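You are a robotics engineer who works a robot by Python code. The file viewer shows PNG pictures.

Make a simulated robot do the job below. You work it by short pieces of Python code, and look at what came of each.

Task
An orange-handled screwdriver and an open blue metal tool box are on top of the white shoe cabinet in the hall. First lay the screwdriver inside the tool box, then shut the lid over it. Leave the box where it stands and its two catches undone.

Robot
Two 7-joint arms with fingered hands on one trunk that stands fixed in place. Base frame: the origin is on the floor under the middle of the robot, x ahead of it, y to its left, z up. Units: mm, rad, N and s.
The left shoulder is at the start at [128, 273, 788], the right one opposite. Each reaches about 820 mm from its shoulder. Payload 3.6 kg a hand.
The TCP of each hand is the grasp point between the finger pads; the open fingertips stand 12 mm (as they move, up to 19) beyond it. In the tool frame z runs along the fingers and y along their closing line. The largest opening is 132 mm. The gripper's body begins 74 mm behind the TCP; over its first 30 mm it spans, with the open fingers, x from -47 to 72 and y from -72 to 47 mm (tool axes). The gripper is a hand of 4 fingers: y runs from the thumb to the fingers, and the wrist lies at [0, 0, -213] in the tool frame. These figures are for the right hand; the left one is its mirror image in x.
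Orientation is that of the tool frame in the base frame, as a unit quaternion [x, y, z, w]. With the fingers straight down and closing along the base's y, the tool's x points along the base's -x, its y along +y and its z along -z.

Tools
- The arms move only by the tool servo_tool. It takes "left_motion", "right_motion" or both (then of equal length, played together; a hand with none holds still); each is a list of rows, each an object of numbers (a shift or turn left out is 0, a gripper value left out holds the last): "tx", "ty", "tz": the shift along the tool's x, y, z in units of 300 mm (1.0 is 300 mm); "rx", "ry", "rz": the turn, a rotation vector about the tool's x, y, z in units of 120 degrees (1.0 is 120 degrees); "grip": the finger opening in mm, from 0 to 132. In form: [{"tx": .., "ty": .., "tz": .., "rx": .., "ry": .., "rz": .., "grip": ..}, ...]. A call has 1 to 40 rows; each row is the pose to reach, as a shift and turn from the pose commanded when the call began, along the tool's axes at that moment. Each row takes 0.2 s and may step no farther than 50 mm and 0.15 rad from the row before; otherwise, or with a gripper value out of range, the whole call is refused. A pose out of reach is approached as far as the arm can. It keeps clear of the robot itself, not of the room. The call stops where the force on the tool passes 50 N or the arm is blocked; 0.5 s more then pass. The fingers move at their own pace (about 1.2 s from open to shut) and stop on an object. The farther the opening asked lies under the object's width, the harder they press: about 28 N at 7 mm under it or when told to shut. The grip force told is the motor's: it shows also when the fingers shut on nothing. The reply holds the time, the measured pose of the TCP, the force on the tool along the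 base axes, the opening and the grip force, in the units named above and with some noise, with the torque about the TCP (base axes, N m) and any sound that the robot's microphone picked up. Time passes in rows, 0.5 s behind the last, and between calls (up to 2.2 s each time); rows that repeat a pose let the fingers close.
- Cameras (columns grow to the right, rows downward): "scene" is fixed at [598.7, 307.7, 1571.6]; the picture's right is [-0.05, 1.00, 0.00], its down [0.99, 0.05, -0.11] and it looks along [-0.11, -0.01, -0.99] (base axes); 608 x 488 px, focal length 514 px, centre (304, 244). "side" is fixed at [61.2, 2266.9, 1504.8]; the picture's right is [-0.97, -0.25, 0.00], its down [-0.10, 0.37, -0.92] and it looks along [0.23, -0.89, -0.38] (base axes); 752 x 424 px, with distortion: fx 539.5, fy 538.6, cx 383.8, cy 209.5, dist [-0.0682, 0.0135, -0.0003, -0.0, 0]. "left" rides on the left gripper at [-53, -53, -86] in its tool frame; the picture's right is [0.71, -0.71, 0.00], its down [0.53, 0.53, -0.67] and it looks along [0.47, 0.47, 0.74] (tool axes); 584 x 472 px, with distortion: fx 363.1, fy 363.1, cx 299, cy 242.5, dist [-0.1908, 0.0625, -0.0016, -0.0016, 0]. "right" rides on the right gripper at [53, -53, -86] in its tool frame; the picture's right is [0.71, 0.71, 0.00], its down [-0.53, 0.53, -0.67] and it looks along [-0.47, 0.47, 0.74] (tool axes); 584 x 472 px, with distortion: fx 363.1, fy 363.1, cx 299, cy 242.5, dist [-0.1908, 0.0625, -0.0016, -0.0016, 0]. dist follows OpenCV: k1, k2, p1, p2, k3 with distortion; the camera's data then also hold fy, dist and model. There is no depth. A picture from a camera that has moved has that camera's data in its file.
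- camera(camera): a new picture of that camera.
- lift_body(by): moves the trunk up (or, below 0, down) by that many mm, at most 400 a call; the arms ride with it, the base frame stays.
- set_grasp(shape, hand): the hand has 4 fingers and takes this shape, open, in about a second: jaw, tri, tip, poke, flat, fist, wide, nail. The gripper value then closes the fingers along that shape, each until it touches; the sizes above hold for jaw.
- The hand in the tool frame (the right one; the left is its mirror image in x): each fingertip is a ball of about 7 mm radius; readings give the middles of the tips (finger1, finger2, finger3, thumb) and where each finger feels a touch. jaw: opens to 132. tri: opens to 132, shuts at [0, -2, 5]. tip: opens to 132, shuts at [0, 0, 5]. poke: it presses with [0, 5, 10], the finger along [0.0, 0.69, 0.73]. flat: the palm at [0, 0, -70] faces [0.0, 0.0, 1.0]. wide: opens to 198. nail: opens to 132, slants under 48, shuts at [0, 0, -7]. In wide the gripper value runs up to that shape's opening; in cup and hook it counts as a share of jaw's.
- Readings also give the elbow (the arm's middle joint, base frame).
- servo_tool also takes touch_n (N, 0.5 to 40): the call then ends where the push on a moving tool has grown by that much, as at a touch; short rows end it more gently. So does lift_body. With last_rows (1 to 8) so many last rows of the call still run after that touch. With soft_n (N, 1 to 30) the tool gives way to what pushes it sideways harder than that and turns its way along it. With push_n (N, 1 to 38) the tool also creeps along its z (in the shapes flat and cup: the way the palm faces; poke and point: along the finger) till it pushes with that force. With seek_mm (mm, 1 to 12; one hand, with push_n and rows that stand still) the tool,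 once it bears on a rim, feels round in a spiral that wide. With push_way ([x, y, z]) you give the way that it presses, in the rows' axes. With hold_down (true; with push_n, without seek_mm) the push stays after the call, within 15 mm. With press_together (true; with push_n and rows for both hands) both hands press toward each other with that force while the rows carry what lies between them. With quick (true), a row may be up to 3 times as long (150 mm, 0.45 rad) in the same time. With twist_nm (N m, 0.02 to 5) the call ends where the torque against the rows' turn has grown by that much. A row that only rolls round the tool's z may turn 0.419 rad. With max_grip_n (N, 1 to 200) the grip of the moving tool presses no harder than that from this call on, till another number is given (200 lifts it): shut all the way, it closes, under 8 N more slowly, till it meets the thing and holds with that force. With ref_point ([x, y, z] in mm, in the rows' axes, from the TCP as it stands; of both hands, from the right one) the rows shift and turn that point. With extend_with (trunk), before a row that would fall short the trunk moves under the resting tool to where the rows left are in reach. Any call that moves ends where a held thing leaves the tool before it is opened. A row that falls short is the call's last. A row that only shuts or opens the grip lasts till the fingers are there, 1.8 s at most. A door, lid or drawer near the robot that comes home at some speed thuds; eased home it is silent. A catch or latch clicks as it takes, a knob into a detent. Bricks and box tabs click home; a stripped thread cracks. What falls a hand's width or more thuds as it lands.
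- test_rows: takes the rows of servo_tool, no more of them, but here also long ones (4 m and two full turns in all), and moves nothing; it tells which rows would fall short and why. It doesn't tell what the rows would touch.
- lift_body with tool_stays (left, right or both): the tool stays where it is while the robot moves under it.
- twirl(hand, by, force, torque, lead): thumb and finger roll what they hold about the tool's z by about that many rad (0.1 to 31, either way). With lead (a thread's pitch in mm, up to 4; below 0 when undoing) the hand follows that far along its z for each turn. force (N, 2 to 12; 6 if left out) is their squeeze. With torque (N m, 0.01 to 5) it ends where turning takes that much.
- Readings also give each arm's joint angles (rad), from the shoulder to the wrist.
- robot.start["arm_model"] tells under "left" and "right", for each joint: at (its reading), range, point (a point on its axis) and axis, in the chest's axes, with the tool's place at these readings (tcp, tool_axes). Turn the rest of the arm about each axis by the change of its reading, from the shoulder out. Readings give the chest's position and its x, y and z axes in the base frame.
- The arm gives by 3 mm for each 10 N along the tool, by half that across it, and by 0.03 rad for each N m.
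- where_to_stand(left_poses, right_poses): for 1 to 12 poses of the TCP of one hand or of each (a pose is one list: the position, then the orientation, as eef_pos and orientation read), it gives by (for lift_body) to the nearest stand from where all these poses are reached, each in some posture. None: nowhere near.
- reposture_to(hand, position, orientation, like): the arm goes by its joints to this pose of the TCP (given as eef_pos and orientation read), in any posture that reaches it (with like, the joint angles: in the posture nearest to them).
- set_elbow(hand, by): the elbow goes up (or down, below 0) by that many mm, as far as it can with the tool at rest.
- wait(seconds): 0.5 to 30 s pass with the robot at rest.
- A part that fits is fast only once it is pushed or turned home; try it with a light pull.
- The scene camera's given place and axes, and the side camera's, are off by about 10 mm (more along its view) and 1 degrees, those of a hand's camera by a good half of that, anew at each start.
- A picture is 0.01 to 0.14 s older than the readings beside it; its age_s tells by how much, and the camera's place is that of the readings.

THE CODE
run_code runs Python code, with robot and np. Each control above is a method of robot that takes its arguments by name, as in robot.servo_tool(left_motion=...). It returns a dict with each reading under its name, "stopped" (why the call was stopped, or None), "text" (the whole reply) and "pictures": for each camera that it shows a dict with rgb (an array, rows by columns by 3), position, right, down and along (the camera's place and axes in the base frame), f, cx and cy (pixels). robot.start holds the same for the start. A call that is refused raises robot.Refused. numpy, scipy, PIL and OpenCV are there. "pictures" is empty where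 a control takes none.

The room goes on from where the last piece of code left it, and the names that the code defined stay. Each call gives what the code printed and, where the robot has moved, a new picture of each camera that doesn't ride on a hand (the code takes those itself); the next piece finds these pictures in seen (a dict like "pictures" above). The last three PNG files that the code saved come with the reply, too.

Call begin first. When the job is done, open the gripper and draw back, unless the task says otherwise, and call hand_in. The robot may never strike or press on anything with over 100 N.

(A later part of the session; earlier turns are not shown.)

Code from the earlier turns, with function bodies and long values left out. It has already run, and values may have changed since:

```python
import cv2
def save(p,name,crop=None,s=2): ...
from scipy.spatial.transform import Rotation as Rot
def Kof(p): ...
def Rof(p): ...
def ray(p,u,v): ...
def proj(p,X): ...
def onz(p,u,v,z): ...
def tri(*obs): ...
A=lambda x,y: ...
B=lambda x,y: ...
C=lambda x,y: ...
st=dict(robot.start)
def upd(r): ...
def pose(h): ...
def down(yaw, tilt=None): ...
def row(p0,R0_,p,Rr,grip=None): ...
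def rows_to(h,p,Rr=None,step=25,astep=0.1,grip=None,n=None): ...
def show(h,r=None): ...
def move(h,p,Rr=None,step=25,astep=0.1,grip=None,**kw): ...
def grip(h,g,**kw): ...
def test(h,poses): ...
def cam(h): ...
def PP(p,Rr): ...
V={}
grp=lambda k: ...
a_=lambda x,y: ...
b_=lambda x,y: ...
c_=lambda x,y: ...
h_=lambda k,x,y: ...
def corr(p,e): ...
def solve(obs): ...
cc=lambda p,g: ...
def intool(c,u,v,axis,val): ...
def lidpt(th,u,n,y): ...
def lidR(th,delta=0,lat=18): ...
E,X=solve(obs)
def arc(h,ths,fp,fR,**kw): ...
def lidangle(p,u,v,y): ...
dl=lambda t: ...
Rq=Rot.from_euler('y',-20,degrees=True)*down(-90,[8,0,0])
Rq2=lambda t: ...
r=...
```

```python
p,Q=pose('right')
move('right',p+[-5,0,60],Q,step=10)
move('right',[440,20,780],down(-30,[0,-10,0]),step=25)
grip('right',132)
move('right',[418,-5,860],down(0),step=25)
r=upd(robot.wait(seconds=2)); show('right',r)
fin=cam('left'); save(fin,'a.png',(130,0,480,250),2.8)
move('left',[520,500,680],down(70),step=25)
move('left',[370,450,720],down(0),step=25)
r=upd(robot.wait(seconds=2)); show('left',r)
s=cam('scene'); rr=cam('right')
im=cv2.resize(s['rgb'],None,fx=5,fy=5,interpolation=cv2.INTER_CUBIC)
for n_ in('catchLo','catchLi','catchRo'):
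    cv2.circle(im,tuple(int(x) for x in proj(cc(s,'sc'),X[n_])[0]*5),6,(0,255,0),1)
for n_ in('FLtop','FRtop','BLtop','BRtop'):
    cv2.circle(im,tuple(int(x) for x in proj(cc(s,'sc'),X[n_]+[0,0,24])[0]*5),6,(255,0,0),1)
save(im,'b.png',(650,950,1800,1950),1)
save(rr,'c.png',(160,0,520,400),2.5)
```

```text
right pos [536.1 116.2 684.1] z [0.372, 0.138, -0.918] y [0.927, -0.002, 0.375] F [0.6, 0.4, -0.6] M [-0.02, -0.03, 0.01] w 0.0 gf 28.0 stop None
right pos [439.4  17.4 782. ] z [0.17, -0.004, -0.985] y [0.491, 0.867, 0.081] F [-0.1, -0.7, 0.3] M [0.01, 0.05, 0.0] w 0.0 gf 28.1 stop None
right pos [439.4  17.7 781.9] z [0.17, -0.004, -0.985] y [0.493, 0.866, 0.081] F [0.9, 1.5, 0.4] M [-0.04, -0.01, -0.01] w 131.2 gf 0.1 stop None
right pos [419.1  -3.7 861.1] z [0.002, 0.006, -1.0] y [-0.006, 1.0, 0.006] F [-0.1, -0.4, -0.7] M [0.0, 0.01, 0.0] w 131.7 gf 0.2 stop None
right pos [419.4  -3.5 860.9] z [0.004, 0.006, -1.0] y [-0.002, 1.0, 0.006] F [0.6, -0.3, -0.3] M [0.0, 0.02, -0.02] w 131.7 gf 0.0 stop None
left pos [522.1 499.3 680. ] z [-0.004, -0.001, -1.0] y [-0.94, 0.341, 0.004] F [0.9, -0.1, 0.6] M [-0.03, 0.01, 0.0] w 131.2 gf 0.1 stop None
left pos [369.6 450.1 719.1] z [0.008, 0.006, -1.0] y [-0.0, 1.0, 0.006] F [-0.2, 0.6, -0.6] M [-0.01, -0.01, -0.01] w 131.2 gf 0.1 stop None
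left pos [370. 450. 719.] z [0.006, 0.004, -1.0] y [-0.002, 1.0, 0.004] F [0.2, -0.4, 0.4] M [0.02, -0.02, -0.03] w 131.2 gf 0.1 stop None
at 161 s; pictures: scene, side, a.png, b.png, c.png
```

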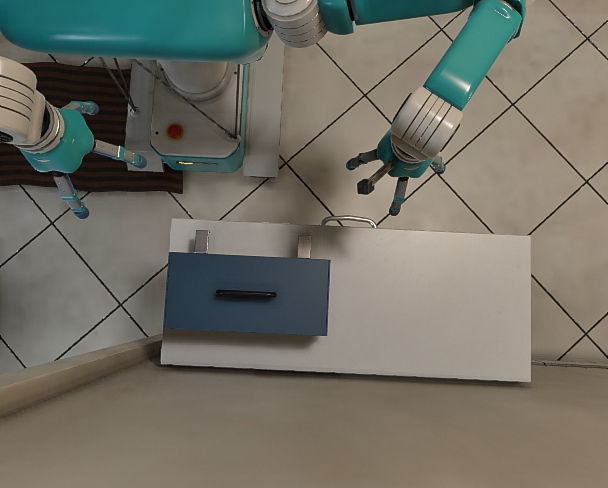

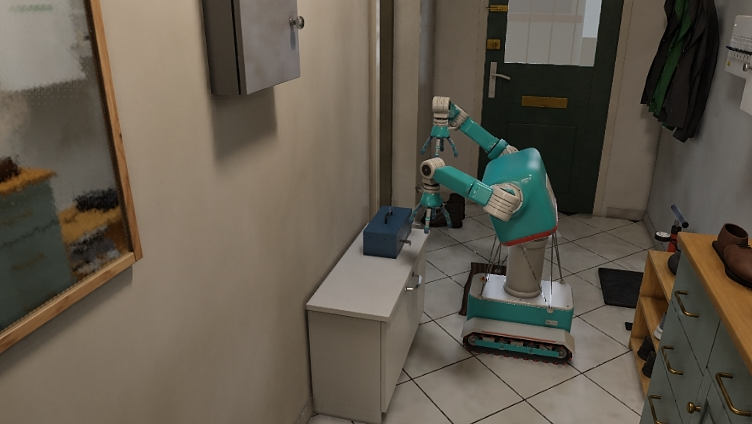

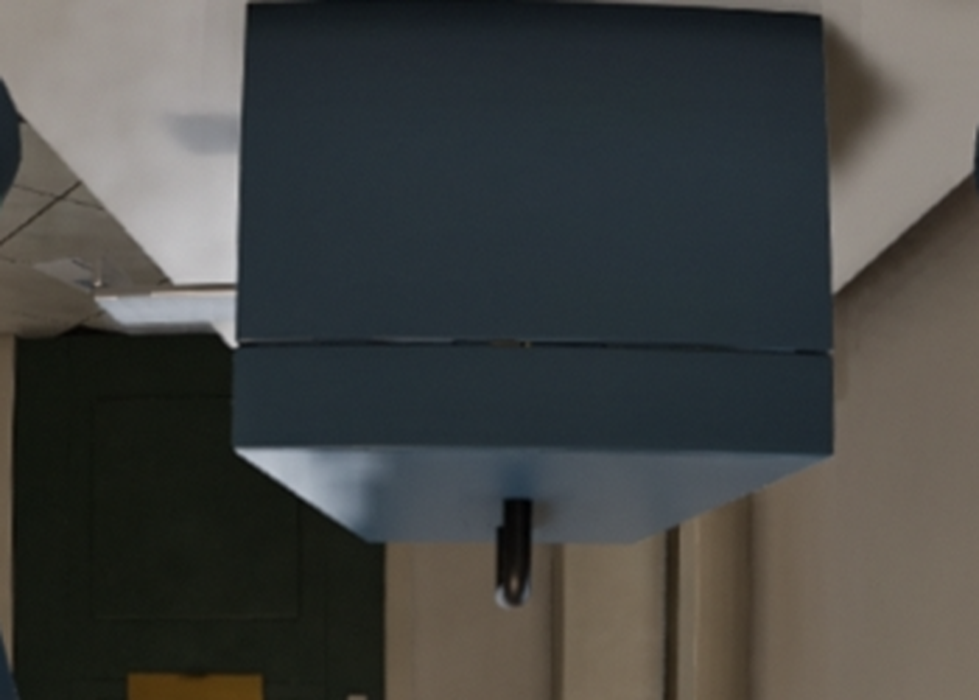

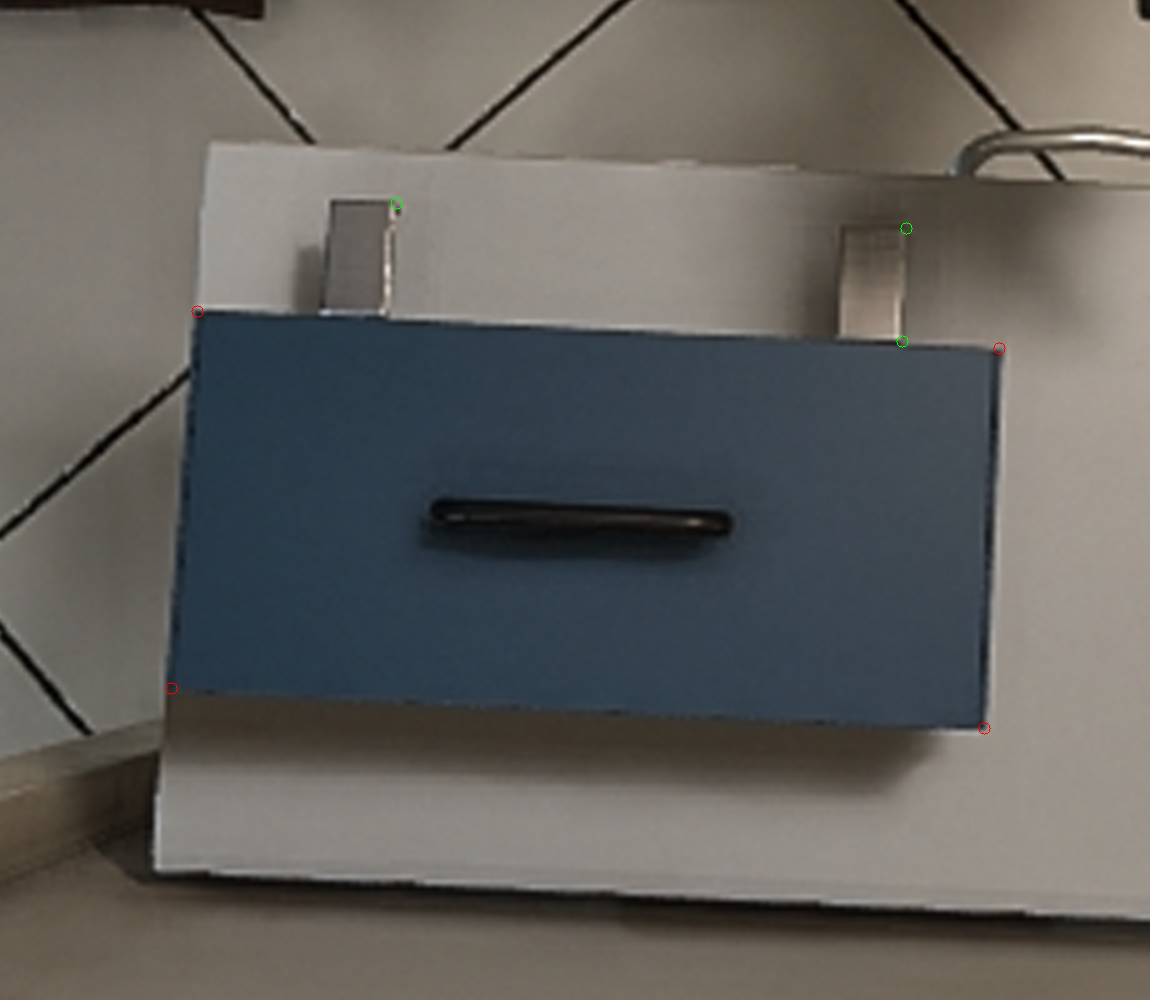

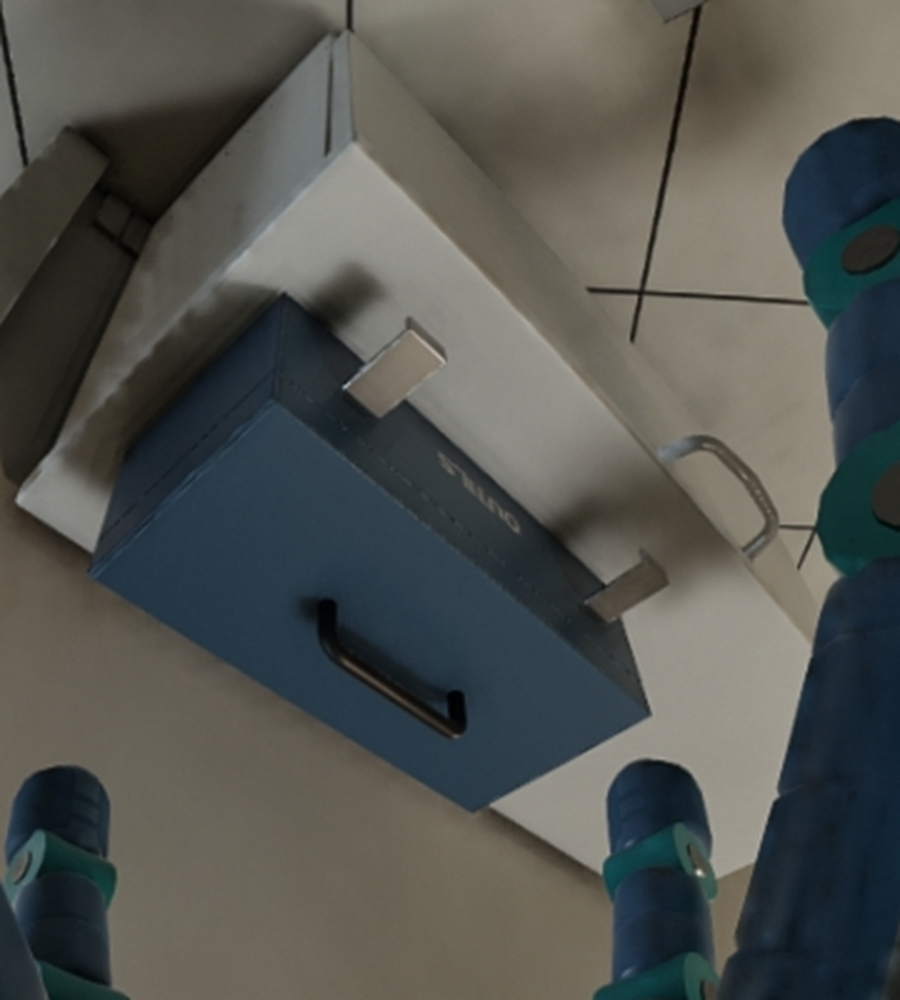

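Request:
hand_in()

```text
Handed in.
```

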